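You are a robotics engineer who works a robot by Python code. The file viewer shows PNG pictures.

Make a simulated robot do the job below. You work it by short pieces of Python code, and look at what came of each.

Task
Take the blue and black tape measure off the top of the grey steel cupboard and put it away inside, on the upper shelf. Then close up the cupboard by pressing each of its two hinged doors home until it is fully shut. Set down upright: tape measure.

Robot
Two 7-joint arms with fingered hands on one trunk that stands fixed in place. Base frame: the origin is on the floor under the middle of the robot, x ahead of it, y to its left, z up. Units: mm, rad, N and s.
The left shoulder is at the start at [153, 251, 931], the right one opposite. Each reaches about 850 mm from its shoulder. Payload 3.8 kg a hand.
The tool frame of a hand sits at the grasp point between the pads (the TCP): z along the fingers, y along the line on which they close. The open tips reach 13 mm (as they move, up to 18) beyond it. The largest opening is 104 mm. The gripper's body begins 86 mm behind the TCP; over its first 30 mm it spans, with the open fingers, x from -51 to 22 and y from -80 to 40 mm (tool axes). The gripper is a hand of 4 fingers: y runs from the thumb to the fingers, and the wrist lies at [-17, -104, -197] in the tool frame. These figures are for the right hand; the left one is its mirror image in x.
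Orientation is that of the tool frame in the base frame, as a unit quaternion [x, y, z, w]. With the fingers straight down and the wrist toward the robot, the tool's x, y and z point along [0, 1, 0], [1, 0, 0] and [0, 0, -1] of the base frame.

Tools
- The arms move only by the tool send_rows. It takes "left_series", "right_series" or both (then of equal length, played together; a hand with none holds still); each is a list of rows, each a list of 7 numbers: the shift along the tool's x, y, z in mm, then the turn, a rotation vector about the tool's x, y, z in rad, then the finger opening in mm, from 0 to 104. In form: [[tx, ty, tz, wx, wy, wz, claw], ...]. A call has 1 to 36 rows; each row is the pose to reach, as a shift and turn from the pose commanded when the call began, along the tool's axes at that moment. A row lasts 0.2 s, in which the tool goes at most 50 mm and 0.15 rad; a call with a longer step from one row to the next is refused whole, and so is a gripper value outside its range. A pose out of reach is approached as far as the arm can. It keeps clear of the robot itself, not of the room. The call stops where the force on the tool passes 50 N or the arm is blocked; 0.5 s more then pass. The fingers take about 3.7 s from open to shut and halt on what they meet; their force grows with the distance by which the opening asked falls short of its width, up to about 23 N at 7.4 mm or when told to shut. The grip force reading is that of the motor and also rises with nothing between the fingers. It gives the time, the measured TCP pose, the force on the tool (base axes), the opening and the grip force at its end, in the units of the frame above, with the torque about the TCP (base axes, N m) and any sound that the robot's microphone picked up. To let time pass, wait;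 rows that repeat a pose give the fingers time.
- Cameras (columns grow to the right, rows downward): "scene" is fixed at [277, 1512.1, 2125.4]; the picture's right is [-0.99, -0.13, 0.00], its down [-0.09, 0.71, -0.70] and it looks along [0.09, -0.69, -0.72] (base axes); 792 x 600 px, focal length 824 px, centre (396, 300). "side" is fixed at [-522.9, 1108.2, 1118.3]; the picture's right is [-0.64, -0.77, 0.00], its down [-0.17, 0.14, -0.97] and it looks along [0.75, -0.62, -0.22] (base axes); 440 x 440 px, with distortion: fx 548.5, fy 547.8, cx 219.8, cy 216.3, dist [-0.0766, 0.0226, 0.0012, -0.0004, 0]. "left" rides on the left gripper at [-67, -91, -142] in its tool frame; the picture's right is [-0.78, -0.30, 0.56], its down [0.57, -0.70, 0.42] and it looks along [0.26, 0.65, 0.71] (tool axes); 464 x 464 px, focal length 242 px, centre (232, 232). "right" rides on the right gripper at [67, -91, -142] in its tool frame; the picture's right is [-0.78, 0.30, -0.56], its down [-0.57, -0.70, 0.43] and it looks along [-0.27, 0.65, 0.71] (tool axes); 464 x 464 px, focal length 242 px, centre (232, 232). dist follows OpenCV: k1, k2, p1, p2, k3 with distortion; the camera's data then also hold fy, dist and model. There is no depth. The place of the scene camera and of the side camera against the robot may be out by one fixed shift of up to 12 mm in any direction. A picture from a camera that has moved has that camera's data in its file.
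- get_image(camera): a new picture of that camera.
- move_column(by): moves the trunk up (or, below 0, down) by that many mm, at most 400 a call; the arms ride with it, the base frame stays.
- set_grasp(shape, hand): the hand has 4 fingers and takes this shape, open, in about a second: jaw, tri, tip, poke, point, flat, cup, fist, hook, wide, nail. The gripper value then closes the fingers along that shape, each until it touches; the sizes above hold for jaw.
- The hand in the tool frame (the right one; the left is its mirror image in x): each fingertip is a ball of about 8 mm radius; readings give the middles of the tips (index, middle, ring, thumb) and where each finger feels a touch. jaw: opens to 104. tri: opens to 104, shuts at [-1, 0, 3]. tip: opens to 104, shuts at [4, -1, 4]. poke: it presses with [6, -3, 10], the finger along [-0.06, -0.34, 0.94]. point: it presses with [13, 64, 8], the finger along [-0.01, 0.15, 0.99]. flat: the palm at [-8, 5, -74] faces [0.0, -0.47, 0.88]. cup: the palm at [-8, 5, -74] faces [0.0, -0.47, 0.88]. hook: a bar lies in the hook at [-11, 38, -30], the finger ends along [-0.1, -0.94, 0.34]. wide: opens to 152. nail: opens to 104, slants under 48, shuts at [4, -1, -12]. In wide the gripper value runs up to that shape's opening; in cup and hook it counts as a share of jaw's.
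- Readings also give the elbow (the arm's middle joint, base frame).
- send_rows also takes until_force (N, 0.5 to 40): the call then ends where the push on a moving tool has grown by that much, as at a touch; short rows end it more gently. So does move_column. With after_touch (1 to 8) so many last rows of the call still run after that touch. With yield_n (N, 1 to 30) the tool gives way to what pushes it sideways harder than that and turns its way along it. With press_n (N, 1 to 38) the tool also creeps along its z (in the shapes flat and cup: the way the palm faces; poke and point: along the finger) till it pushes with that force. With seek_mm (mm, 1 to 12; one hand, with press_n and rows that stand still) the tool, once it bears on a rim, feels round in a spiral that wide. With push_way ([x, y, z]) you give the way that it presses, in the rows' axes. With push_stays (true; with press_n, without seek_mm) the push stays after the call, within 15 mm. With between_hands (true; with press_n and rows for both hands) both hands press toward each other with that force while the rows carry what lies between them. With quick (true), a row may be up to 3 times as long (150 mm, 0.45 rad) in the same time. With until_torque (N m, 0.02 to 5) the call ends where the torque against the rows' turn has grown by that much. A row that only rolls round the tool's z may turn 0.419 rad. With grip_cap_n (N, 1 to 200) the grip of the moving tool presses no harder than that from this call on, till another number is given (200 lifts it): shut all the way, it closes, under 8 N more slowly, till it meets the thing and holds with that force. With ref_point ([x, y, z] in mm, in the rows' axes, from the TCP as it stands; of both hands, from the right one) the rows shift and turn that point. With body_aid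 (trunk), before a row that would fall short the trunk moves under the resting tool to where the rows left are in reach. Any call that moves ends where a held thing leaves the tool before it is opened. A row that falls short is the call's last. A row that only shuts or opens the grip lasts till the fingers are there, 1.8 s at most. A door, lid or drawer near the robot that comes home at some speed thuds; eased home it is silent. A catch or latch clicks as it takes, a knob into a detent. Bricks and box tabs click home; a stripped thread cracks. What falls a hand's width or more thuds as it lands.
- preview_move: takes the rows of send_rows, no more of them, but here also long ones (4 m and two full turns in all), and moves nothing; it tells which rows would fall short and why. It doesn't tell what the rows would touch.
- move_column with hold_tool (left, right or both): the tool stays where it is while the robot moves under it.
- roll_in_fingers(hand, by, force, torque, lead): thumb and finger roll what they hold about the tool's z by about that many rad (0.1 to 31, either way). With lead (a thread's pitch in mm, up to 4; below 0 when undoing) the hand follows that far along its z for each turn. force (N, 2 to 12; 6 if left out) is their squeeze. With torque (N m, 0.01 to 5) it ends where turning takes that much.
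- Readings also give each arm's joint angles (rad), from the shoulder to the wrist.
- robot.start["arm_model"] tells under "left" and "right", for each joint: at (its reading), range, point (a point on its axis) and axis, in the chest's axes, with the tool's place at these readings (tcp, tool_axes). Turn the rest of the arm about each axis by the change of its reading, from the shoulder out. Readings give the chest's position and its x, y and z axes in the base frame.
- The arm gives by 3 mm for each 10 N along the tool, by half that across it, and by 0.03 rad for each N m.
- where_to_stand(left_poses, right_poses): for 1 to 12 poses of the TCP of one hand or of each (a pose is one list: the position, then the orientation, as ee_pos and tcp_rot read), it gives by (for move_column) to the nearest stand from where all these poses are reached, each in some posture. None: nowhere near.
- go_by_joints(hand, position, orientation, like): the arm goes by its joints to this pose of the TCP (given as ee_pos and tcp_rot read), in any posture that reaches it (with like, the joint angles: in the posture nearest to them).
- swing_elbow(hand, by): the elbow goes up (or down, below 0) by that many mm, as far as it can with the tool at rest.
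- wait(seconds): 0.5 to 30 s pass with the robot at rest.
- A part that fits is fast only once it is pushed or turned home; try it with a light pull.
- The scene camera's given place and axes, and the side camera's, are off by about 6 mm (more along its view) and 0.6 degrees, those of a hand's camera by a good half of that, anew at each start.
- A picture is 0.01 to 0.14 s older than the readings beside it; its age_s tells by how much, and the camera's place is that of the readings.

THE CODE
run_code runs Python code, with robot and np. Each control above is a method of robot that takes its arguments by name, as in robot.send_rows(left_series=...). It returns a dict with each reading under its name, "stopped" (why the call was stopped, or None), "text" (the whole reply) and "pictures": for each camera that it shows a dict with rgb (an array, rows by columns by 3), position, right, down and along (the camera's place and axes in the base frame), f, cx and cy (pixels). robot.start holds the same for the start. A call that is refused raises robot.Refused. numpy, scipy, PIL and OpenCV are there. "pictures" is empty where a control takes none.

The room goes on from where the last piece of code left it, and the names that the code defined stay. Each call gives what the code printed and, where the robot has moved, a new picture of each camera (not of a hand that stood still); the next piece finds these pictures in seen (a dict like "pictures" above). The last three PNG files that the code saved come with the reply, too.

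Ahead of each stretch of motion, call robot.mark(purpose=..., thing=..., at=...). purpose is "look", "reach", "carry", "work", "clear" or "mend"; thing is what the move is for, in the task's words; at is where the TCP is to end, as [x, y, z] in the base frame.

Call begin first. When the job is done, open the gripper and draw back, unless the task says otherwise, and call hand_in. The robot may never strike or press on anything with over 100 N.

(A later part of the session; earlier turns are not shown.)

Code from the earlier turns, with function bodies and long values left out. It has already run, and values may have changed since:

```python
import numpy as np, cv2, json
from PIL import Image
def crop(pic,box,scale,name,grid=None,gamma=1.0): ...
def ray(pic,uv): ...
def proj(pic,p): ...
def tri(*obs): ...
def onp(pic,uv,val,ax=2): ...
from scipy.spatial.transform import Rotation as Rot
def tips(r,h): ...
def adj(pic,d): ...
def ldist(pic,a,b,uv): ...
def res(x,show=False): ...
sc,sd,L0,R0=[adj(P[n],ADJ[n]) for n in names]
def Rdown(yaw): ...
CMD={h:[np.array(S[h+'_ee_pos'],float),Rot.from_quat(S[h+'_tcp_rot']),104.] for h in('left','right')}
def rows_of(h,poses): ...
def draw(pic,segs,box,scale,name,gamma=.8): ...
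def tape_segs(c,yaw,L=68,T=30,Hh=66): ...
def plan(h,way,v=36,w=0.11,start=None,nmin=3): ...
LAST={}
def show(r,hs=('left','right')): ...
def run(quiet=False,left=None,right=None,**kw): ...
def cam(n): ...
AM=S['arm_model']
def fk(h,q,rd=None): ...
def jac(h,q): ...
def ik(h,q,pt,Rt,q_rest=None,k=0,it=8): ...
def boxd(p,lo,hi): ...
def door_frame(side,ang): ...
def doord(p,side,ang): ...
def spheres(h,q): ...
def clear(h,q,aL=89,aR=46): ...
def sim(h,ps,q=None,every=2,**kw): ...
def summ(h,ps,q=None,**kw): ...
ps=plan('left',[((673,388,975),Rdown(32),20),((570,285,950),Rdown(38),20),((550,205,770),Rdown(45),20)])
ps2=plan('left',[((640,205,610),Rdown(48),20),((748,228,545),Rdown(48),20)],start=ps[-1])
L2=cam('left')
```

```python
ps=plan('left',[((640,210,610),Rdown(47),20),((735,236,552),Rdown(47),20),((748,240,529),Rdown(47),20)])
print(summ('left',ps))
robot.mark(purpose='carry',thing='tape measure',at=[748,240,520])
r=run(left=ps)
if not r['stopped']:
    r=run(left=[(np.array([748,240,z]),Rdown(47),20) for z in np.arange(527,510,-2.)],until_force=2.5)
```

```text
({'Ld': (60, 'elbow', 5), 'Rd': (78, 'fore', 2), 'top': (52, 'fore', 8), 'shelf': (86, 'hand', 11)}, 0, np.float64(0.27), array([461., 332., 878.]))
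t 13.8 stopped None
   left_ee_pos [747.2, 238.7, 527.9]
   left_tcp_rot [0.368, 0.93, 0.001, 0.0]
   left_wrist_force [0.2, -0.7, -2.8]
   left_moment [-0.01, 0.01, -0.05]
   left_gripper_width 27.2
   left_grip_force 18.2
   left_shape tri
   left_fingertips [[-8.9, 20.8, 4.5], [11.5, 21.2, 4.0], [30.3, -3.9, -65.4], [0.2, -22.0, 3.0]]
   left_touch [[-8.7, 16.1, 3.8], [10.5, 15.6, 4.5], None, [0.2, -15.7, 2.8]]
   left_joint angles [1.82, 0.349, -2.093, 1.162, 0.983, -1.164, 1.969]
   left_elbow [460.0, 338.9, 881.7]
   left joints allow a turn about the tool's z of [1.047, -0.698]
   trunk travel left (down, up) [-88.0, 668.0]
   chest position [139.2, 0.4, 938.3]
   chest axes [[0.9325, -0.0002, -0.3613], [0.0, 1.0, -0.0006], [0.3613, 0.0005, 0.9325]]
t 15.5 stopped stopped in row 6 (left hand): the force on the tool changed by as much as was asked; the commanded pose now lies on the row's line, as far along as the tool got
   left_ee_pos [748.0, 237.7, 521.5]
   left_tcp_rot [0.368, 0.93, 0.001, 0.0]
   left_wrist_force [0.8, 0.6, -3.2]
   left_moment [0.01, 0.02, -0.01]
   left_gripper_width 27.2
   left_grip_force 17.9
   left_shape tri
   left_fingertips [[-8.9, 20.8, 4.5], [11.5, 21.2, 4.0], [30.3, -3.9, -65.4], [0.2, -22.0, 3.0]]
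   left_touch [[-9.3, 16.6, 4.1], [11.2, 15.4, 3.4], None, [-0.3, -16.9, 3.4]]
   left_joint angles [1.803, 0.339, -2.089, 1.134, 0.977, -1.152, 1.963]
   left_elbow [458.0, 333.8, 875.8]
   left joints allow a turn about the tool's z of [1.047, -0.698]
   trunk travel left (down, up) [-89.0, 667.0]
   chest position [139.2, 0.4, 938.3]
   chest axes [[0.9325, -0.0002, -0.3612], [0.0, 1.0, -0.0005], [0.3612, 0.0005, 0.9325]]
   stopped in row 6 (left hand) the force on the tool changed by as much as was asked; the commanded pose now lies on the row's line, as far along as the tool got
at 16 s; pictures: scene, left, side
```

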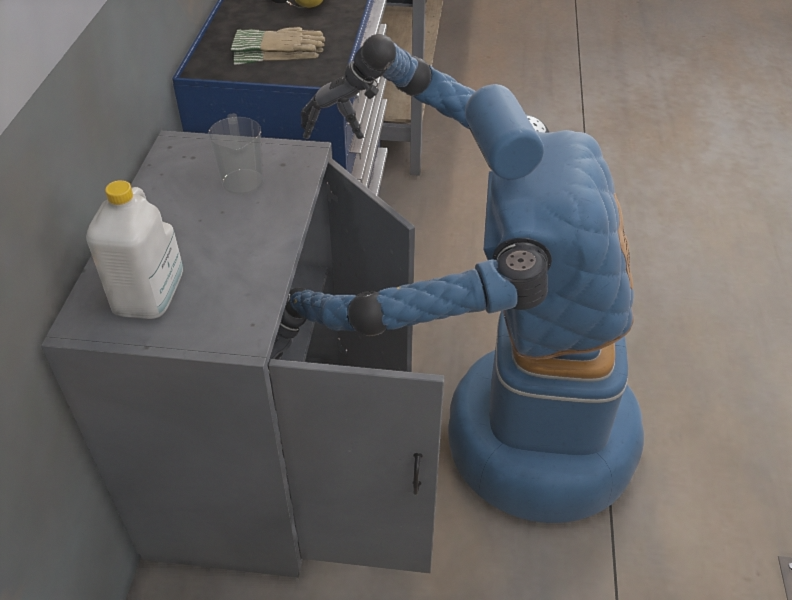

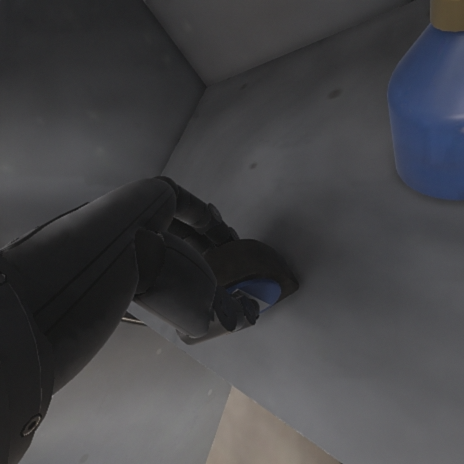

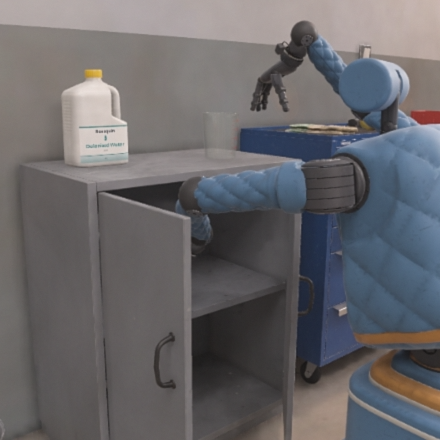

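```python
s1=cam('scene')
d=np.abs(cv2.GaussianBlur(s1['rgb'],(3,3),0).astype(int)-cv2.GaussianBlur(sc['rgb'],(3,3),0)).max(2)
Image.fromarray(np.clip(d*6,0,255).astype(np.uint8)).save('a.png')
def Rt(yaw,th): return Rot.from_euler('z',yaw,degrees=True)*Rot.from_euler('y',-th,degrees=True)*Rdown(0)
# outer face: plane 8 mm outside the door's middle line; hinge about at the outer front corner
HO={'L':np.array([646.5,503.,0]),'R':np.array([646.5,-203.,0])}
def push_pose(side,ang,rad,z,yaw,th,gap=0,tipl=None):
    _,u,n=door_frame(side,ang);R_=Rt(yaw,th)
    T=R_.apply(tipl if tipl is not None else ([[-12.5,59.2,2.8],[11.1,60.2,4.4]] if side=='L' else [[11.5,58.9,3],[-10.9,59.9,4.1],[-35.5,58.7,0]]))
    m=T.mean(0);lead=(T@n).min()-m@n
    return HO[side]+u*rad+np.array([0,0,z])+n*(8+gap-lead)-m,R_,104.
def schedL(a): return np.interp(a,[0,30,60,90],[-20,-50,-68,-70]),np.interp(a,[0,30,60,90],[55,38,26,20])
st=(np.array([748,238,520.]),Rdown(47),76)
out=plan('left',[((746,237,560),Rdown(47),76),((725,230,590),Rdown(47),76),((630,205,650),Rdown(47),76),((545,205,790),Rdown(42),76),((520,290,950),Rdown(15),85)],start=st)
pre=push_pose('L',89,240,815,*schedL(89),gap=25)
over=plan('left',[((470,470,965),Rt(-30,8),100),(pre[0]+[10,15,100],Rt(-62,16),104),pre],start=out[-1])
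arc=[push_pose('L',a,240,815,*schedL(a)) for a in np.linspace(89,0,19)]
q=sim('left',out+over)
for a,pz in zip(np.linspace(89,0,19),arc):
    print(int(a),end=' ');q=sim('left',[pz],q=q,aL=a)
print(robot.preview_move(left_series=rows_of('left',(out+over+arc)[1::2]))['text'])
```

```text
0 [748. 238. 529.] err 0 el [462. 332. 878.] [ 1.81  0.33 -2.08  1.12  0.99 -1.15  1.94] {'top': (66, 'fore'), 'shelf': (86, 'hand')}
2 [732. 232. 583.] err 0 el [459. 355. 916.] [ 1.93  0.41 -2.07  1.33  1.02 -1.27  1.98] {'Ld': (77, 'elbow'), 'top': (34, 'fore')}
4 [672. 213. 623.] err 0 el [449. 380. 948.] [ 2.03  0.49 -2.06  1.67  1.02 -1.43  2.14] {'Ld': (68, 'elbow'), 'top': (37, 'fore')}
6 [616. 205. 665.] err 0 el [437. 400. 975.] [ 2.13  0.57 -2.04  1.94  1.07 -1.57  2.25] {'Ld': (72, 'elbow'), 'top': (53, 'cam')}
8 [571. 205. 728.] err 0 el [ 417.  421. 1010.] [ 2.26  0.64 -1.97  2.14  1.19 -1.68  2.27] {'Rd': (83, 'fore'), 'top': (57, 'hand')}
10 [544. 205. 794.] err 0 el [ 394.  436. 1045.] [ 2.4   0.7  -1.88  2.24  1.33 -1.75  2.2 ] {'top': (53, 'hand')}
12 [530. 225. 858.] err 0 el [ 353.  468. 1064.] [ 2.54  0.83 -1.79  2.28  1.44 -1.75  1.95] {'top': (71, 'hand')}
14 [521. 268. 923.] err 0 el [ 298.  512. 1056.] [ 2.66  1.04 -1.7   2.24  1.52 -1.72  1.5 ] {}
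16 [520. 290. 950.] err 0 el [ 278.  526. 1048.] [ 2.69  1.11 -1.66  2.18  1.56 -1.7   1.28] {}
18 [517. 310. 955.] err 0 el [ 259.  539. 1032.] [ 2.7   1.2  -1.64  2.18  1.56 -1.66  1.11] {}
20 [507. 358. 961.] err 0 el [217. 562. 993.] [ 2.71  1.39 -1.6   2.14  1.63 -1.58  0.72] {'Ld': (89, 'upper')}
22 [492. 407. 964.] err 0 el [181. 571. 960.] [ 2.71  1.54 -1.58  2.04  1.75 -1.53  0.32] {}
24 [475. 456. 965.] err 0 el [158. 574. 938.] [ 2.72  1.64 -1.57  1.89  1.9  -1.55 -0.08] {}
26 [452. 512. 959.] err 0 el [146. 574. 925.] [ 2.73  1.69 -1.58  1.67  2.05 -1.66 -0.49] {}
28 [419. 575. 933.] err 0 el [142. 573. 920.] [ 2.71  1.72 -1.61  1.37  2.17 -1.86 -0.91] {}
30 [397. 604. 897.] err 0 el [141. 573. 917.] [ 2.68  1.72 -1.69  1.19  2.25 -1.98 -1.21] {}
32 [388. 599. 833.] err 0 el [125. 571. 899.] [ 2.62  1.79 -1.84  1.22  2.33 -1.93 -1.42] {'Ld': (71, 'hand')}
34 [387. 589. 798.] err 0 el [115. 569. 890.] [ 2.6   1.83 -1.93  1.26  2.36 -1.87 -1.51] {'Ld': (56, 'hand')}
89 0 [387. 564. 798.] err 0 el [102. 565. 881.] [ 2.6   1.88 -1.92  1.39  2.36 -1.81 -1.43] {'Ld': (31, 'hand')}
84 0 [388. 542. 797.] err 0 el [ 92. 562. 873.] [ 2.6   1.92 -1.92  1.5   2.37 -1.76 -1.38] {'Ld': (32, 'hand')}
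79 0 [390. 520. 796.] err 0 el [ 84. 559. 866.] [ 2.6   1.96 -1.92  1.59  2.38 -1.7  -1.33] {'Ld': (32, 'hand')}
74 0 [394. 498. 795.] err 0 el [ 79. 557. 862.] [ 2.6   1.98 -1.94  1.68  2.39 -1.64 -1.3 ] {'Ld': (32, 'hand')}
69 0 [399. 478. 794.] err 0 el [ 76. 555. 859.] [ 2.6   1.99 -1.96  1.74  2.4  -1.57 -1.27] {'Ld': (33, 'hand')}
64 0 [406. 459. 793.] err 0 el [ 75. 555. 857.] [ 2.6   2.   -1.98  1.8   2.41 -1.51 -1.24] {'Ld': (34, 'hand')}
59 0 [414. 441. 792.] err 0 el [ 76. 555. 856.] [ 2.6   2.   -2.01  1.86  2.41 -1.44 -1.22] {'Ld': (34, 'hand')}
54 0 [422. 421. 790.] err 0 el [ 69. 552. 850.] [ 2.6   2.02 -2.03  1.93  2.41 -1.33 -1.18] {'Ld': (35, 'hand')}
49 0 [432. 403. 788.] err 0 el [ 65. 549. 846.] [ 2.6   2.04 -2.06  1.99  2.4  -1.22 -1.15] {'Ld': (36, 'hand')}
44 0 [443. 385. 786.] err 0 el [ 63. 548. 843.] [ 2.61  2.05 -2.1   2.05  2.38 -1.11 -1.12] {'Ld': (37, 'hand')}
39 0 [456. 369. 784.] err 0 el [ 64. 547. 841.] [ 2.61  2.05 -2.15  2.11  2.36 -0.98 -1.1 ] {'Ld': (38, 'hand')}
34 0 [470. 353. 783.] err 0 el [ 67. 548. 841.] [ 2.62  2.04 -2.2   2.15  2.35 -0.86 -1.07] {'Ld': (38, 'hand')}
29 0 [485. 339. 781.] err 0 el [ 72. 550. 842.] [ 2.62  2.02 -2.26  2.19  2.32 -0.72 -1.06] {'Ld': (38, 'hand')}
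24 0 [501. 324. 779.] err 0 el [ 75. 551. 843.] [ 2.62  2.01 -2.32  2.24  2.28 -0.54 -1.03] {'Ld': (40, 'hand')}
19 0 [519. 311. 776.] err 0 el [ 83. 554. 848.] [ 2.62  1.97 -2.4   2.29  2.23 -0.33 -0.99] {'Ld': (41, 'hand')}
14 0 [537. 300. 774.] err 0 el [100. 561. 859.] [ 2.62  1.9  -2.5   2.32  2.2  -0.1  -0.97] {'Ld': (42, 'hand')}
9 0 [557. 290. 772.] err 11 el [128. 568. 880.] [ 2.62  1.78 -2.59  2.34  2.14  0.17 -0.9 ] {'Ld': (41, 'hand'), 'top': (84, 'hand')}
4 0 [577. 282. 770.] err 1 el [175. 573. 917.] [ 2.47  1.59 -2.59  2.33  2.11  0.49 -0.83] {'Ld': (43, 'hand'), 'top': (75, 'hand')}
0 0 [599. 276. 768.] err 0 el [225. 566. 939.] [ 2.37  1.41 -2.59  2.32  2.16  0.77 -0.82] {'Ld': (43, 'hand'), 'top': (63, 'hand')}
every row is in reach
left fingertips at the last pose, as now bent (base frame): [[610.0, 264.0, 782.0], [616.0, 283.0, 782.0], [556.0, 325.0, 801.0], [589.0, 281.0, 747.0]]
at 16 s; pictures: scene, side, a.png
```

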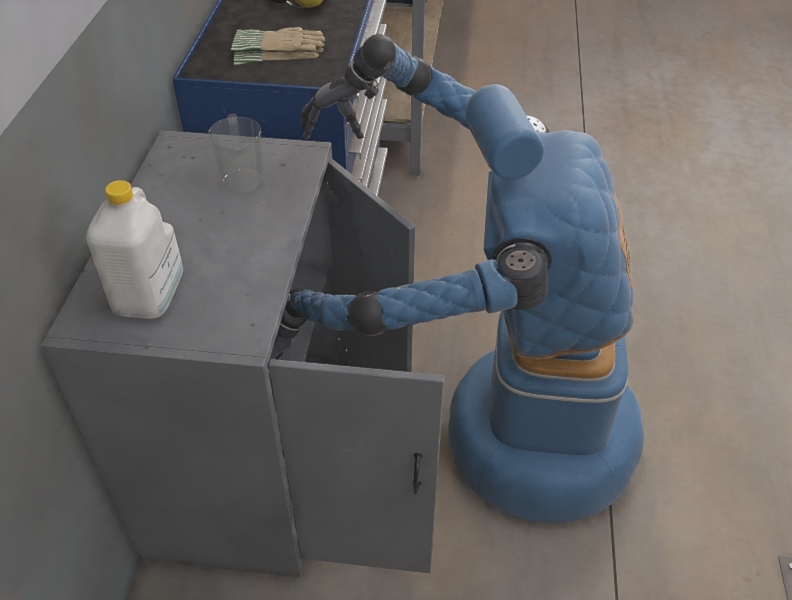

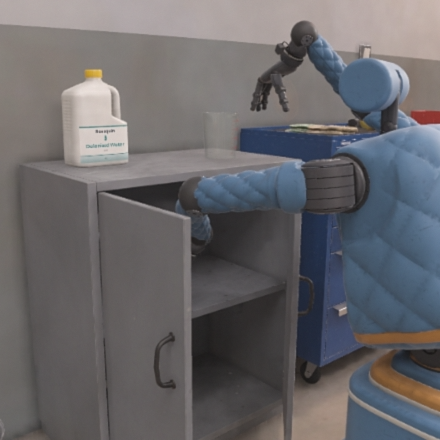

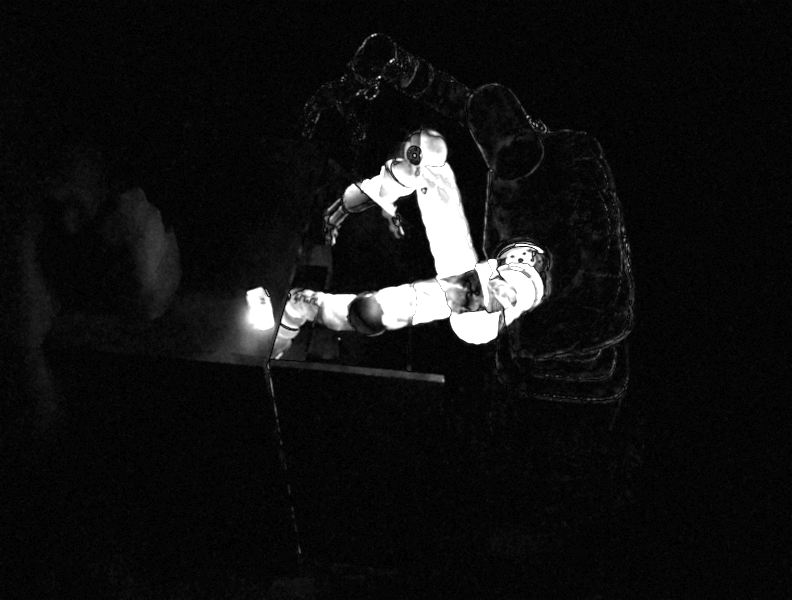

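```python
CMD['left'][1]=Rdown(47)
p=CMD['left'][0]+[0,0,-1.5]
r=run(left=[(p,Rdown(47),20)])
fz=r['left_wrist_force'][2]
if fz>-1.6 or r['left_ee_pos'][2]<520.6:
    robot.mark(purpose='clear',thing='tape measure',at=[545,205,790])
    ps=[(p,Rdown(47),48)]+plan('left',[((743,241,555),Rdown(47),62),((715,236,583),Rdown(47),68),((630,208,642),Rdown(47),80),((545,205,790),Rdown(42),104)],start=(p,Rdown(47),48),v=32)
    print(summ('left',ps))
    r=run(left=ps)
```

```text
t 16.0 stopped None
   left_ee_pos [747.6, 238.0, 521.2]
   left_tcp_rot [0.368, 0.93, 0.001, 0.001]
   left_wrist_force [0.4, 0.5, 1.0]
   left_moment [-0.02, 0.02, -0.03]
   left_gripper_width 27.6
   left_grip_force 17.7
   left_shape tri
   left_fingertips [[-8.9, 20.8, 4.5], [11.5, 21.2, 4.0], [30.3, -3.9, -65.4], [-0.1, -21.7, 2.7]]
   left_touch [[-8.7, 16.4, 3.8], [10.9, 15.7, 4.3], None, [-0.6, -15.9, 2.0]]
   left_joint angles [1.801, 0.34, -2.089, 1.136, 0.974, -1.152, 1.967]
   left_elbow [458.0, 333.8, 875.8]
   left joints allow a turn about the tool's z of [1.047, -0.698]
   trunk travel left (down, up) [-89.0, 667.0]
   chest position [138.9, 0.3, 938.4]
   chest axes [[0.9326, -0.0002, -0.3609], [0.0, 1.0, -0.0004], [0.3609, 0.0004, 0.9326]]
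({'Ld': (62, 'elbow', 5), 'Rd': (83, 'fore', 11), 'top': (41, 'fore', 4), 'shelf': (77, 'hand', 0)}, 0, np.float64(0.26), array([ 395.,  435., 1042.]))
t 20.5 stopped None
   left_ee_pos [545.3, 208.5, 788.6]
   left_tcp_rot [0.404, 0.915, -0.001, 0.001]
   left_wrist_force [-0.3, -0.2, -0.6]
   left_moment [-0.02, -0.04, 0.03]
   left_gripper_width 98.8
   left_grip_force 0.1
   left_shape tri
   left_fingertips [[-11.7, 55.1, 4.1], [11.3, 59.8, 4.1], [30.3, -7.6, -54.4], [0.1, -61.1, 1.1]]
   left_joint angles [2.403, 0.705, -1.876, 2.253, 1.333, -1.752, 2.211]
   left_elbow [389.0, 440.3, 1043.9]
   left joints allow a turn about the tool's z of [4.887, -1.047]
   trunk travel left (down, up) [-89.0, 667.0]
   chest position [138.4, 0.4, 938.2]
   chest axes [[0.9327, -0.0002, -0.3606], [0.0, 1.0, -0.0005], [0.3606, 0.0005, 0.9327]]
at 20 s; pictures: scene, left, side
```

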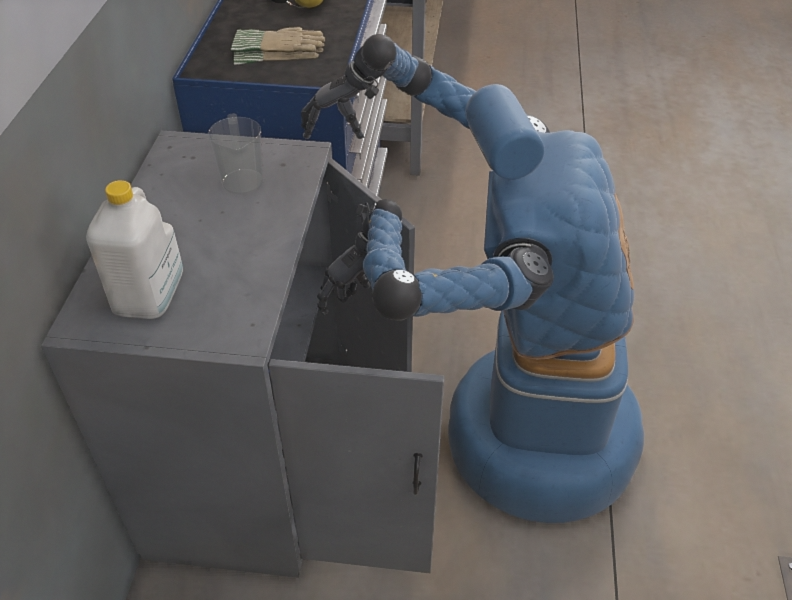

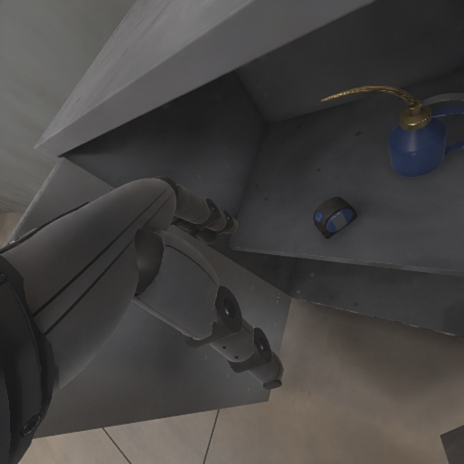

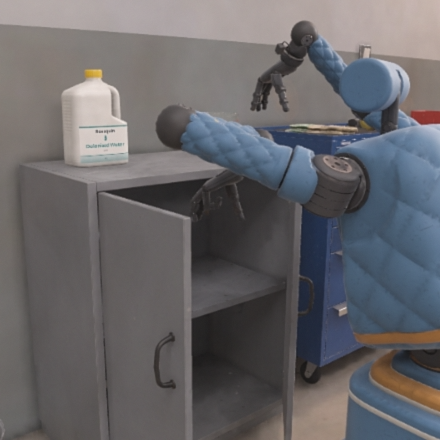

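```python
L3=cam('left')
draw(L3,tape_segs((748,238.5,480),47),(290,170,390,270),8,'a.png',.55)
CMD['left'][0]=np.array([545.3,207.5,789.])
def mk_over(pre):
    return plan('left',[((525,285,925),Rdown(18),104),((470,470,950),Rt(-28,8),104),(pre[0]+[15,10,105],Rt(-58,16),104),pre])
for rad,z,ye,te in[(240,830,-20,45),(240,830,-10,40),(260,830,-25,40),(240,800,-20,40),(270,830,-10,35),(220,830,-15,45)]:
    f=lambda a:(np.interp(a,[0,30,60,90],[ye,-45,-62,-66]),np.interp(a,[0,30,60,90],[te,(te+20)/2,23,20]))
    pre=push_pose('L',89,rad,z,*f(89),gap=25)
    q=np.array(LAST['left_joint angles']);Q=[]
    for p,R_,g in mk_over(pre)+[push_pose('L',a,rad,z,*f(a)) for a in np.linspace(89,0,30)]:
        q=ik('left',q,p,R_,it=4);Q.append(q)
    Q=np.array(Q);print(rad,z,ye,te,Q.min(0).round(2),Q.max(0).round(2),fk('left',q)[2][[3,5]].round(0).tolist())
print('right')
for rad,z,y0,ye,t0,te in[(240,830,60,20,18,40),(240,830,50,20,18,40),(260,830,60,25,18,40),(240,800,60,20,18,40),(220,830,60,15,20,45)]:
    f=lambda a:(np.interp(a,[0,46],[ye,y0]),np.interp(a,[0,46],[te,t0]))
    pre=push_pose('R',46,rad,z,*f(46),gap=25)
    ps=plan('right',[((500,-70,985),Rt(y0*.55,8),104),(pre[0]+[0,-5,90],Rt(y0*.9,t0*.85),104),pre])+[push_pose('R',a,rad,z,*f(a)) for a in np.linspace(46,0,15)]
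    q=np.array(LAST['right_joint angles']);Q=[];W=[]
    for p,R_,g in ps:
        q=ik('right',q,p,R_,it=4);Q.append(q);W.append(fk('right',q)[2][5])
    Q=np.array(Q);print(rad,z,y0,ye,t0,te,Q.min(0).round(2),Q.max(0).round(2),np.array(W).min(0).round(0),robot.preview_move(right_series=rows_of('right',ps))['text'].split('\nright fingertips')[0])
```

```text
240 830 -20 45 [ 2.41  0.73 -2.59  1.23 -0.32 -1.96 -1.39] [ 2.91  2.08 -1.61  2.43  2.32 -0.27  2.16] [[185.0, 572.0, 930.0], [397.0, 367.0, 878.0]]
240 830 -10 40 [ 2.41  0.73 -2.59  1.23 -0.11 -1.96 -1.39] [ 2.79  2.07 -1.61  2.51  2.32 -0.43  2.16] [[231.0, 562.0, 968.0], [388.0, 324.0, 878.0]]
260 830 -25 40 [ 2.41  0.73 -2.59  1.28 -0.06 -2.   -1.36] [ 2.83  2.14 -1.6   2.42  2.3  -0.35  2.16] [[201.0, 570.0, 946.0], [410.0, 366.0, 881.0]]
240 800 -20 40 [ 2.41  0.73 -2.59  1.28 -0.27 -1.91 -1.46] [ 2.85  2.1  -1.61  2.42  2.31 -0.3   2.16] [[200.0, 570.0, 940.0], [402.0, 366.0, 855.0]]
270 830 -10 35 [ 2.41  0.73 -2.57  1.3   0.09 -2.02 -1.34] [ 2.79  2.16 -1.59  2.53  2.29 -0.57  2.16] [[267.0, 546.0, 999.0], [393.0, 294.0, 900.0]]
220 830 -15 45 [ 2.34  0.73 -2.59  1.19 -0.27 -1.92 -1.42] [ 2.87  2.03 -1.61  2.44  2.35 -0.24  2.16] [[176.0, 573.0, 922.0], [389.0, 367.0, 878.0]]
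right
240 830 60 20 18 40 [ 1.13  0.16 -1.09  1.4  -0.17 -2.    0.44] [ 2.34  0.99 -0.47  2.53  1.56 -1.22  1.08] [ 344. -273.  877.] right hand would fall short: row 10, 11, 12, 13, 14, 15, 16, 17, 18, 19, 20, 21, 22, 23, 24, 25, 26, 27, 28, 29 (row 10: joint 4 at its end (1 is at the shoulder); short by 21.0 mm and 0.052 rad; another posture of the arm reaches the last pose; with body_aid the robot looks for a place from which the rows are in reach)
240 830 50 20 18 40 [ 1.25  0.17 -1.19  1.42 -0.13 -2.    0.76] [ 2.34  0.98 -0.59  2.53  1.48 -1.32  1.08] [ 325. -256.  877.] right hand would fall short: row 9, 10, 11, 12, 13, 14, 15, 16, 17, 18, 19, 20, 21, 22, 23, 24, 25, 26, 27 (row 9: joint 4 at its end (1 is at the shoulder); short by 32.0 mm and 0.07 rad; another posture of the arm reaches the last pose; with body_aid the robot looks for a place from which the rows are in reach)
260 830 60 25 18 40 [ 1.17  0.16 -1.09  1.41 -0.11 -2.    0.53] [ 2.34  0.95 -0.52  2.53  1.55 -1.26  1.08] [ 333. -261.  877.] right hand would fall short: row 10, 11, 12, 13, 14, 15, 16, 17, 18, 19, 20, 21, 22, 23, 24, 25, 26, 27 (row 10: joint 4 at its end (1 is at the shoulder); short by 29.0 mm and 0.087 rad; another posture of the arm reaches the last pose; with body_aid the robot looks for a place from which the rows are in reach)
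240 800 60 20 18 40 [ 1.02  0.16 -1.05  1.41 -0.26 -2.    0.4 ] [ 2.34  1.05 -0.51  2.53  1.5  -1.12  1.08] [ 346. -276.  847.] right hand would fall short: row 10, 11, 12, 13, 14, 15, 16, 17, 18, 19, 20, 21, 22, 23, 24, 25, 26, 27, 28, 29, 30 (row 10: joint 4 at its end (1 is at the shoulder); short by 14.0 mm and 0.035 rad; another posture of the arm reaches the last pose; with body_aid the robot looks for a place from which the rows are in reach)
220 830 60 15 20 45 [ 1.02  0.16 -1.05  1.41 -0.38 -2.    0.33] [ 2.34  1.04 -0.4   2.53  1.56 -1.13  1.08] [ 351. -288.  855.] right hand would fall short: row 10, 11, 12, 13, 14, 15, 16, 17, 18, 19, 20, 21, 22, 23, 24, 25, 26, 27, 28, 29 (row 10: joint 4 at its end (1 is at the shoulder); short by 17.0 mm and 0.052 rad; another posture of the arm reaches the last pose; with body_aid the robot looks for a place from which the rows are in reach)
at 20 s; pictures: scene, side, a.png
```

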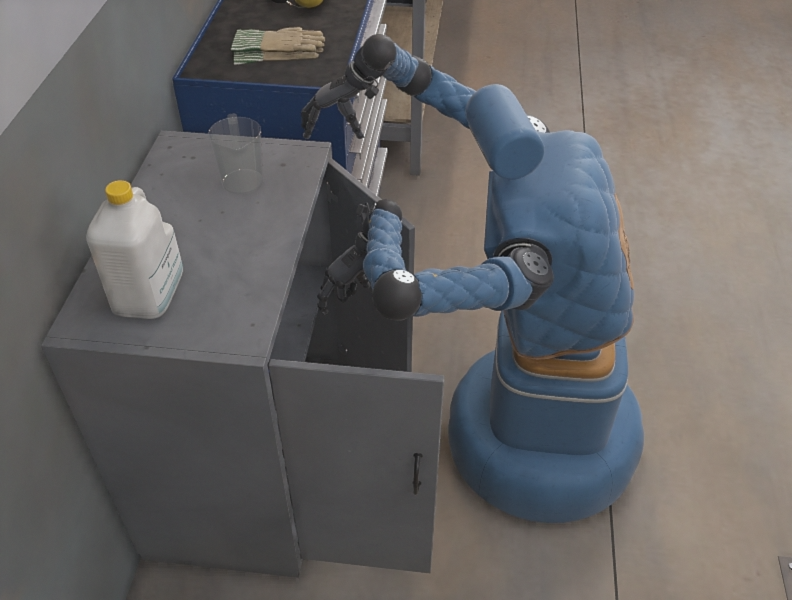

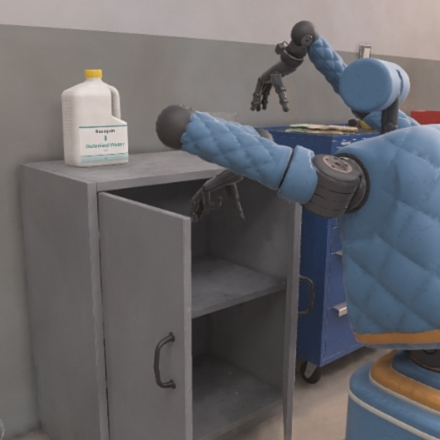

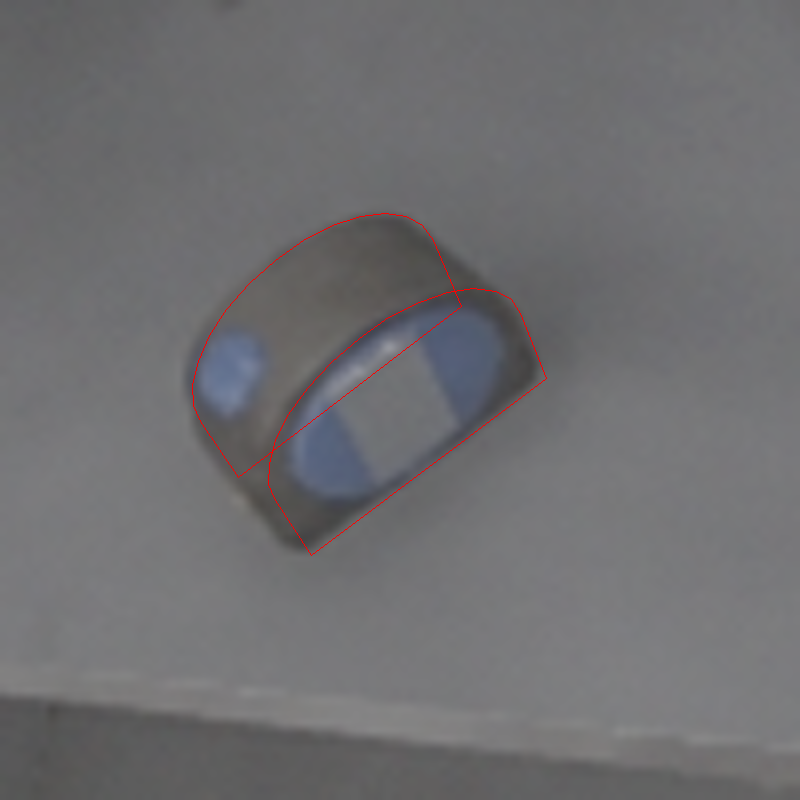

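```python
def jr(h,ps):
    q=np.array(LAST[h+'_joint angles']);Q=[]
    for p,R_,g in ps:
        q=ik(h,q,p,R_,it=4);Q.append(q)
    Q=np.array(Q);return Q.min(0).round(2),Q.max(0).round(2),fk(h,q)[2][[3,5]].round(0).tolist()
def pv(h,ps):
    idx=np.unique(np.linspace(0,len(ps)-1,36).round().astype(int))
    return robot.preview_move(**{h+'_series':rows_of(h,[ps[i] for i in idx])})['text'].split('\n'+h+' fingertips')[0]
for rad,z,zs,ye,te in[(250,700,810,-20,45),(250,700,810,-15,40),(260,680,800,-20,45),(270,680,800,-20,40),(260,740,810,-25,40)]:
    f=lambda a:(np.interp(a,[0,89],[z,zs]),np.interp(a,[0,30,60,90],[ye,-45,-62,-66]),np.interp(a,[0,30,60,90],[te,(te+20)/2,23,20]))
    for const in(0,1):
        g=(lambda a:(z,)+f(a)[1:]) if const else f
        pre=push_pose('L',89,rad,*g(89),gap=25)
        ps=plan('left',[((525,285,925),Rdown(18),104),((470,470,950),Rt(-28,8),104),(np.r_[pre[0][:2]+[20,10],880],Rt(-55,14),104),pre])+[push_pose('L',a,rad,*g(a)) for a in np.linspace(89,0,20)]
        print(rad,z,zs,ye,te,const,*jr('left',ps),pv('left',ps))
print('right')
for rad,z,y0,ye,t0,te in[(240,700,60,20,18,42),(250,680,55,20,18,42),(260,680,60,25,16,40),(240,720,60,20,15,40),(240,760,65,20,14,40)]:
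    f=lambda a:(np.interp(a,[0,46],[ye,y0]),np.interp(a,[0,46],[te,t0]))
    pre=push_pose('R',46,rad,z,*f(46),gap=20)
    ps=plan('right',[((505,-120,975),Rt(y0*.55,2),104),(np.r_[pre[0][:2]+[25,-25],830],Rt(y0*.95,7),104),pre])+[push_pose('R',a,rad,z,*f(a)) for a in np.linspace(46,0,15)]
    print(rad,z,y0,ye,t0,te,pre[0].round(0),*jr('right',ps),pv('right',ps))
```

```text
250 700 810 -20 45 0 [ 2.09  0.73 -2.59  1.33  1.33 -1.89 -1.42] [ 2.74  2.2  -1.6   2.29  2.29  0.9   2.16] [[284.0, 546.0, 928.0], [398.0, 358.0, 725.0]] every row is in reach
250 700 810 -20 45 1 [ 2.08  0.73 -2.59  1.27  1.33 -1.88 -1.69] [ 2.75  2.21 -1.6   2.27  2.28  0.9   2.16] [[283.0, 546.0, 927.0], [398.0, 358.0, 725.0]] left hand would fall short: row 33, 34, 35, 36 (row 33: joint 3, 5 at its end (1 is at the shoulder); short by 18.0 mm and 0.07 rad; another posture of the arm reaches the last pose; with body_aid the robot looks for a place from which the rows are in reach)
250 700 810 -15 40 0 [ 2.41  0.73 -2.59  1.33 -0.24 -1.89 -1.42] [ 2.98  2.18 -1.6   2.52  2.29 -0.22  2.16] [[94.0, 529.0, 780.0], [343.0, 397.0, 879.0]] every row is in reach
250 700 810 -15 40 1 [ 2.41  0.73 -2.59  1.27 -0.18 -1.88 -1.69] [ 2.99  2.2  -1.6   2.51  2.28 -0.09  2.16] [[90.0, 524.0, 772.0], [343.0, 401.0, 874.0]] every row is in reach
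260 680 800 -20 45 0 [ 2.41  0.73 -2.59  1.35  0.5  -1.91 -1.42] [ 2.99  2.54 -1.6   2.36  2.27 -0.2   2.16] [[47.0, 446.0, 698.0], [331.0, 444.0, 791.0]] left hand would fall short: row 33, 34, 35, 36 (row 33: joint 3 at its end (1 is at the shoulder); short by 18.0 mm and 0.052 rad; another posture of the arm reaches the last pose; with body_aid the robot looks for a place from which the rows are in reach)
260 680 800 -20 45 1 [ 2.41  0.73 -2.59  1.27  0.59 -1.9  -1.72] [ 2.99  2.58 -1.6   2.34  2.24 -0.16  2.16] [[43.0, 435.0, 691.0], [328.0, 445.0, 782.0]] left hand would fall short: row 32, 33, 34, 35, 36 (row 32: joint 3, 5 at its end (1 is at the shoulder); short by 15.0 mm and 0.052 rad; another posture of the arm reaches the last pose; with body_aid the robot looks for a place from which the rows are in reach)
270 680 800 -20 40 0 [ 2.41  0.73 -2.59  1.37  0.13 -1.94 -1.41] [ 2.99  2.33 -1.6   2.44  2.25 -0.34  2.16] [[70.0, 495.0, 738.0], [341.0, 423.0, 843.0]] every row is in reach
270 680 800 -20 40 1 [ 2.41  0.73 -2.59  1.29  0.35 -1.93 -1.7 ] [ 2.99  2.45 -1.6   2.4   2.2  -0.37  2.16] [[56.0, 468.0, 714.0], [334.0, 431.0, 819.0]] left hand would fall short: row 33, 34, 35, 36 (row 33: joint 3, 5 at its end (1 is at the shoulder); short by 24.0 mm and 0.07 rad; another posture of the arm reaches the last pose; with body_aid the robot looks for a place from which the rows are in reach)
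260 740 810 -25 40 0 [ 2.41  0.72 -2.59  1.35 -0.39 -1.91 -1.4 ] [ 2.93  2.2  -1.6   2.43  2.27 -0.25  2.16] [[150.0, 570.0, 885.0], [385.0, 386.0, 901.0]] left hand would fall short: row 34 (row 34: joint 3 at its end (1 is at the shoulder); short by 18.0 mm and 0.052 rad; another posture of the arm reaches the last pose; with body_aid the robot looks for a place from which the rows are in reach)
260 740 810 -25 40 1 [ 2.41  0.73 -2.59  1.33 -0.29 -1.9  -1.57] [ 2.95  2.23 -1.6   2.44  2.24 -0.22  2.16] [[143.0, 568.0, 874.0], [380.0, 388.0, 902.0]] every row is in reach
right
240 700 60 20 18 42 [ 413. -103.  684.] [ 0.54  0.14 -1.02  1.41 -0.52 -2.01  0.27] [ 2.34  1.07 -0.62  2.53  1.54 -0.89  1.08] [[230.0, -274.0, 619.0], [395.0, -55.0, 738.0]] right hand would fall short: row 11, 12, 13, 14, 15, 16, 17, 18, 19, 20, 21, 22, 23, 24, 25, 26, 27, 28, 29 (row 11: joint 4 at its end (1 is at the shoulder); short by 19.0 mm and 0.017 rad; another posture of the arm reaches the last pose; with body_aid the robot looks for a place from which the rows are in reach)
250 680 55 20 18 42 [403. -91. 664.] [ 0.59  0.17 -1.02  1.42 -0.6  -2.01  0.47] [ 2.34  1.05 -0.68  2.53  1.51 -0.91  1.08] [[243.0, -285.0, 623.0], [395.0, -45.0, 718.0]] right hand would fall short: row 11, 12, 13, 14, 15, 16, 17, 18, 19, 20, 21, 22, 23, 24, 25, 26, 27, 28, 29, 30, 31 (row 11: joint 4 at its end (1 is at the shoulder); short by 35.0 mm and 0.035 rad; another posture of the arm reaches the last pose; with body_aid the robot looks for a place from which the rows are in reach)
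260 680 60 25 16 40 [398. -90. 666.] [ 0.6   0.17 -1.02  1.41 -0.43 -2.01  0.34] [ 2.34  1.02 -0.65  2.53  1.54 -0.87  1.08] [[245.0, -287.0, 624.0], [403.0, -55.0, 727.0]] right hand would fall short: row 11, 12, 13, 14, 15, 16, 17, 18, 19, 20, 21, 22, 23, 24, 25, 26, 27, 28, 29 (row 11: joint 4 at its end (1 is at the shoulder); short by 23.0 mm and 0.035 rad; another posture of the arm reaches the last pose; with body_aid the robot looks for a place from which the rows are in reach)
240 720 60 20 15 40 [ 412. -104.  707.] [ 0.7   0.17 -1.02  1.41 -0.45 -2.01  0.33] [ 2.34  1.04 -0.62  2.53  1.54 -1.03  1.08] [[274.0, -294.0, 635.0], [396.0, -54.0, 767.0]] right hand would fall short: row 12, 13, 14, 15, 16, 17, 18, 19, 20, 21, 22, 23, 24, 25, 26, 27, 28 (row 12: joint 4 at its end (1 is at the shoulder); short by 35.0 mm and 0.035 rad; another posture of the arm reaches the last pose; with body_aid the robot looks for a place from which the rows are in reach)
240 760 65 20 14 40 [ 415. -109.  748.] [ 0.83  0.17 -1.02  1.41 -0.37 -2.01  0.23] [ 2.34  1.   -0.58  2.53  1.57 -1.13  1.08] [[311.0, -297.0, 654.0], [396.0, -54.0, 807.0]] right hand would fall short: row 12, 13, 14, 15, 16, 17, 18, 19, 20, 21, 22, 23, 24, 25, 26 (row 12: joint 4 at its end (1 is at the shoulder); short by 13.0 mm and 0.017 rad; another posture of the arm reaches the last pose; with body_aid the robot looks for a place from which the rows are in reach)
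at 20 s; pictures: scene, side
```

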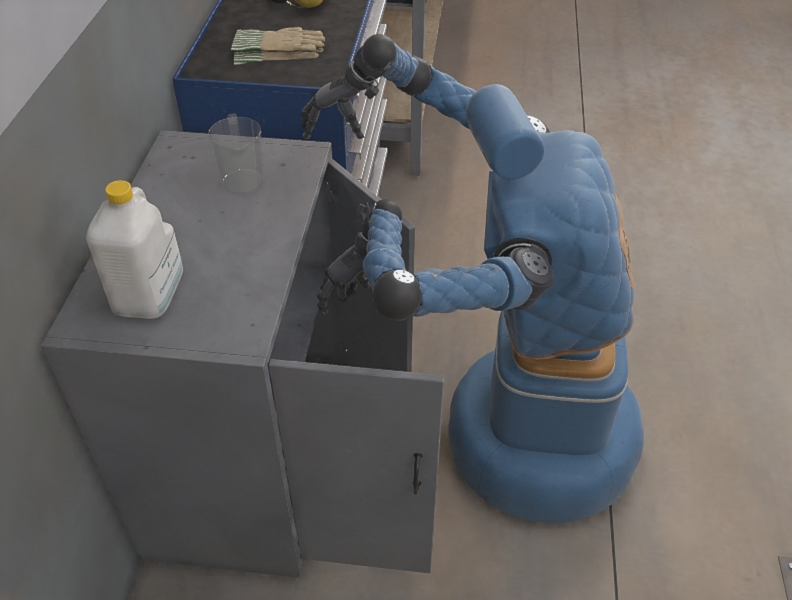

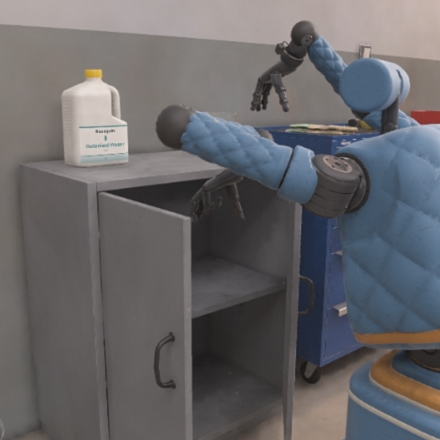

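```python
SAVE={k:LAST[k] for k in('chest position','chest axes','left_joint angles','right_joint angles')};CS={h:list(CMD[h]) for h in CMD}
for up in(40,100,150):
    ql,qr=np.array(SAVE['left_joint angles']),np.array(SAVE['right_joint angles'])
    for s in np.linspace(0,1,12):
        le=np.radians(21.1)*(1-s)
        LAST['chest position']=[386*np.sin(le),0,938+up*s];LAST['chest axes']=Rot.from_euler('y',le).as_matrix().T.tolist()
        ql=ik('left',ql,CS['left'][0]+[0,0,up*s],CS['left'][1]);qr=ik('right',qr,CS['right'][0],CS['right'][1])
    LAST['left_joint angles'],LAST['right_joint angles']=ql,qr;CMD['left']=[CS['left'][0]+[0,0,up],CS['left'][1],104]
    print('up',up,ql,qr)
    for rad,z,ye,te in[(270,815,-10,50),(270,815,-10,42)]:
        f=lambda a:(np.interp(a,[0,45,90],[ye,-42,-55]),np.interp(a,[0,45,90],[te,32,25]))
        pre=push_pose('L',89,rad,z,*f(89),gap=25)
        ps=plan('left',[((520,300,950),Rdown(15),104),((450,470,950),Rt(-25,10),104),(np.r_[pre[0][:2]+[15,10],900],Rt(-50,20),104),pre])+[push_pose('L',a,rad,z,*f(a)) for a in np.linspace(89,0,20)]
        print('  L',*jr('left',ps))
        f=lambda a:(np.interp(a,[0,46],[15,46]),np.interp(a,[0,46],[te,25]))
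        pre=push_pose('R',46,rad,z,*f(46),gap=20)
        ps=plan('right',[((470,-70,985),Rt(25,12),104),pre])+[push_pose('R',a,rad,z,*f(a)) for a in np.linspace(46,0,15)]
        print('  R',*jr('right',ps))
LAST.update(SAVE);CMD.update({h:list(CS[h]) for h in CS})
f=lambda a:(np.interp(a,[0,45,90],[-10,-42,-55]),np.interp(a,[0,45,90],[48,32,25]))
fR=lambda a:(np.interp(a,[0,46],[15,46]),np.interp(a,[0,46],[48,25]))
fl=lambda P_:[*map(float,P_[0]),*map(float,P_[1].as_quat())]
print(robot.where_to_stand(left_poses=[fl(push_pose('L',a,270,815,*f(a))) for a in(92,60,30,0)],right_poses=[fl(push_pose('R',a,270,815,*fR(a))) for a in(50,30,15,0)])['text'])
```

```text
up 40 [ 2.007  0.519 -2.029  1.696  1.299 -1.483  1.886] [ 1.963  0.003 -1.216  0.806  1.149 -1.645  0.74 ]
  L [ 1.68  0.54 -2.36  1.18  1.3  -1.54 -1.59] [ 2.26  1.9  -1.84  2.16  2.63  0.95  1.85] [[231.0, 491.0, 985.0], [384.0, 295.0, 818.0]]
  R [ 0.86  0.06 -1.24  0.92 -0.51 -1.66  0.77] [ 1.94  0.94 -1.1   2.45  1.19 -0.9   1.29] [[268.0, -276.0, 777.0], [387.0, -5.0, 818.0]]
  L [ 0.1   0.16 -2.43  1.18 -2.84 -1.54 -1.59] [2.26 1.9  0.05 2.21 2.63 0.95 3.02] [[140.0, 303.0, 684.0], [387.0, 295.0, 854.0]]
  R [ 0.96  0.06 -1.24  0.92 -0.25 -1.66  0.77] [ 1.94  0.94 -1.1   2.45  1.19 -0.9   1.22] [[287.0, -280.0, 804.0], [390.0, -4.0, 853.0]]
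up 100 [ 2.007  0.519 -2.029  1.696  1.299 -1.483  1.886] [ 1.843  0.097 -1.251  1.042  1.116 -1.616  0.873]
  L [-0.03  0.39 -2.59  1.13  0.13 -1.47 -1.82] [ 2.22  1.93 -0.21  2.47  2.88  0.01  1.86] [[102.0, 367.0, 749.0], [384.0, 295.0, 818.0]]
  R [ 0.75  0.13 -1.37  1.13 -0.68 -1.62  0.89] [ 1.83  0.94 -1.19  2.41  1.12 -0.78  1.4 ] [[244.0, -267.0, 809.0], [387.0, -5.0, 818.0]]
  L [-0.86  0.54 -2.59  1.13 -0.04 -1.47 -1.82] [2.22 1.91 0.6  2.49 2.88 0.01 1.86] [[134.0, 450.0, 814.0], [387.0, 295.0, 854.0]]
  R [ 0.85  0.14 -1.37  1.13 -0.4  -1.62  0.89] [ 1.83  0.94 -1.19  2.41  1.12 -0.78  1.28] [[265.0, -275.0, 833.0], [390.0, -4.0, 853.0]]
up 150 [ 2.007  0.519 -2.029  1.696  1.299 -1.483  1.886] [ 1.755  0.15  -1.286  1.173  1.078 -1.577  0.954]
  L [ 0.48  0.54 -2.59  1.01  0.93 -1.47 -2.06] [ 2.2   2.03 -1.08  2.45  2.88  0.63  1.86] [[164.0, 476.0, 911.0], [384.0, 295.0, 818.0]]
  R [ 0.66  0.1  -1.46  1.25 -0.85 -1.58  0.97] [ 1.74  0.93 -1.17  2.37  1.08 -0.69  1.53] [[227.0, -256.0, 842.0], [387.0, -5.0, 818.0]]
  L [ 0.15  0.54 -2.59  1.01 -0.16 -1.47 -2.06] [ 2.99  2.07 -0.53  2.51  2.88 -0.01  1.86] [[121.0, 431.0, 841.0], [387.0, 295.0, 854.0]]
  R [ 0.76  0.14 -1.46  1.25 -0.53 -1.58  0.97] [ 1.74  0.93 -1.24  2.37  1.08 -0.69  1.37] [[248.0, -267.0, 864.0], [390.0, -4.0, 853.0]]
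by: 200.0
at 20 s; pictures: scene, side
```

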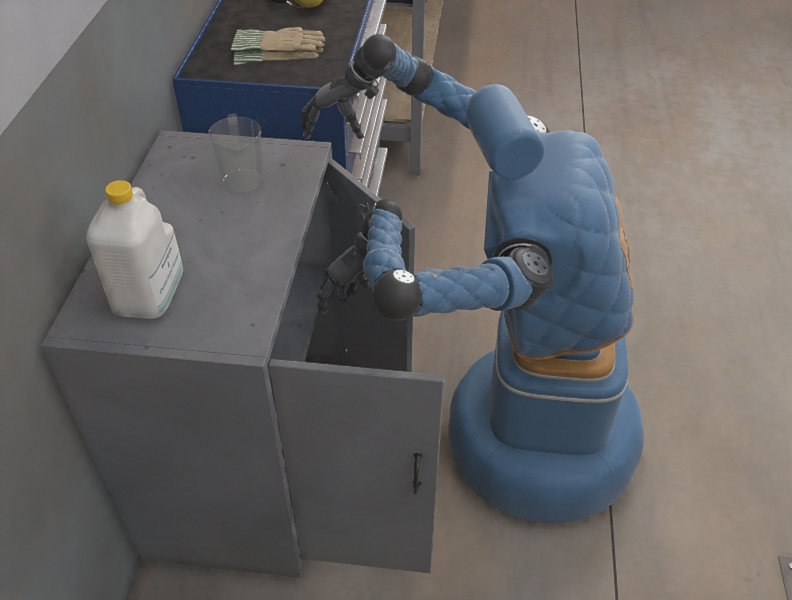

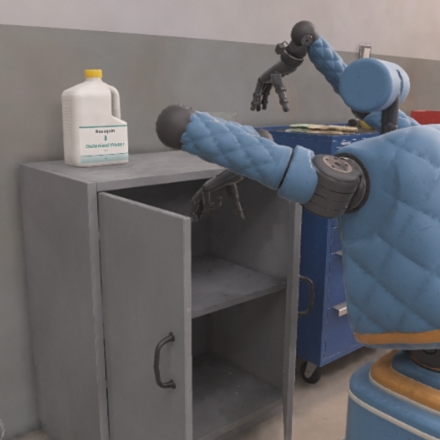

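```python
for rad in(230,250,270):
  print(rad,'L',robot.where_to_stand(left_poses=[fl(push_pose('L',a,rad,815,*f(a))) for a in(94,75,60,45,30,15,0)])['text'],
   'R',[robot.where_to_stand(right_poses=[fl(push_pose('R',a,rad,815,*fR(a)))])['text'] for a in(50,40,30,15,0)])
# probe: a wrist straight ahead at the limit of reach tells where the shoulder can be
for z in(1000,1100,1200,1300):
    o=[]
    for x in(600,630,660,690,720,750):
        R_=Rt(0,53);p=np.array([x,251,z])-R_.apply([17,-104,-197])
        o.append(robot.where_to_stand(left_poses=[fl((p,R_))]).get('by'))
    print(z,o)
```

```text
230 L by: 0.0 R ['by: 200.0', 'by: 100.0', 'by: 100.0', 'by: 0.0', 'by: 0.0']
250 L by: 100.0 R ['by: 200.0', 'by: 200.0', 'by: 100.0', 'by: 0.0', 'by: 0.0']
270 L by: 100.0 R ['by: 200.0', 'by: 200.0', 'by: 100.0', 'by: 0.0', 'by: 0.0']
1000 [0.0, 0.0, 0.0, 0.0, 0.0, None]
1100 [0.0, 0.0, 0.0, 0.0, 0.0, None]
1200 [0.0, 0.0, 0.0, None, None, None]
1300 [200.0, 100.0, None, None, None, None]
at 20 s; pictures: scene, side
```

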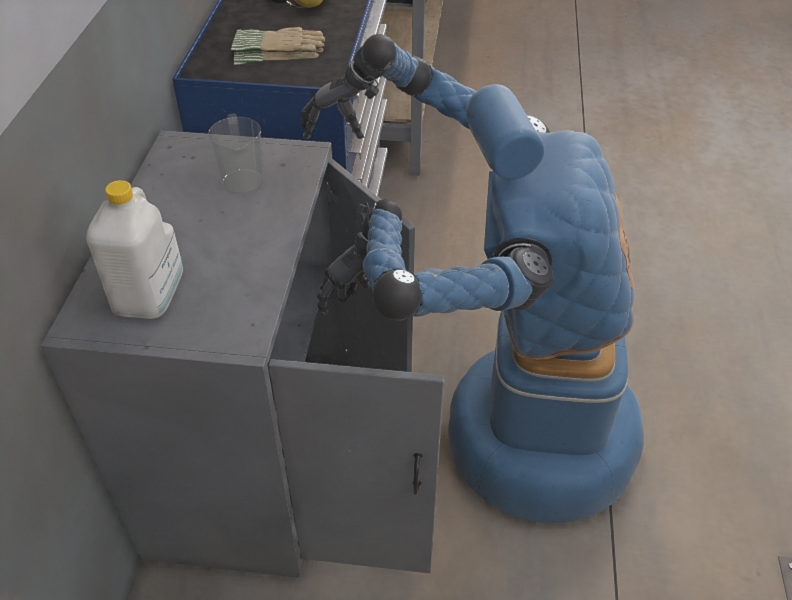

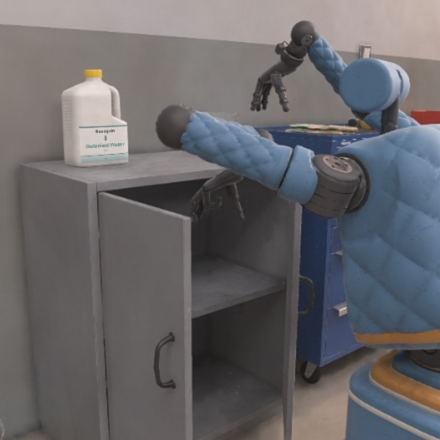

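```python
robot.mark(purpose='reach',thing='left cupboard door',at=[360,575,795])
r=robot.move_column(by=180,hold_tool='right');LAST.update(r);show(r)
```

```text
t 24.0 stopped None
   left_ee_pos [544.6, 205.8, 967.8]
   left_tcp_rot [0.408, 0.913, 0.0, 0.002]
   left_wrist_force [0.0, 0.3, -0.2]
   left_moment [0.0, -0.01, 0.0]
   left_gripper_width 98.8
   left_grip_force 0.0
   left_shape tri
   left_fingertips [[-11.7, 55.1, 4.1], [11.3, 59.8, 4.1], [30.3, -7.6, -54.4], [0.1, -61.1, 1.1]]
   left_joint angles [1.682, 0.658, -1.346, 1.986, 0.983, -2.016, 1.854]
   left_elbow [352.3, 426.2, 1108.9]
   right_ee_pos [596.3, -27.1, 1065.3]
   right_tcp_rot [0.706, 0.708, -0.002, -0.001]
   right_wrist_force [1.2, 0.4, -0.2]
   right_moment [0.0, 0.02, 0.02]
   right_gripper_width 103.6
   right_grip_force 0.0
   right_shape jaw
   right_fingertips [[11.5, 58.9, 3.0], [-10.9, 59.9, 4.1], [-34.6, 59.9, 0.4], [-0.2, -59.5, 0.9]]
   right_joint angles [1.84, 0.262, -1.244, 1.562, 1.047, -1.717, 1.173]
   right_elbow [392.9, -308.9, 1159.4]
   trunk travel left (down, up) [-269.0, 487.0]
   chest position [64.4, 0.6, 1116.1]
   chest axes [[0.987, -0.0001, -0.161], [0.0, 1.0, -0.0005], [0.161, 0.0005, 0.987]]
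at 24 s; pictures: scene, left, side
```

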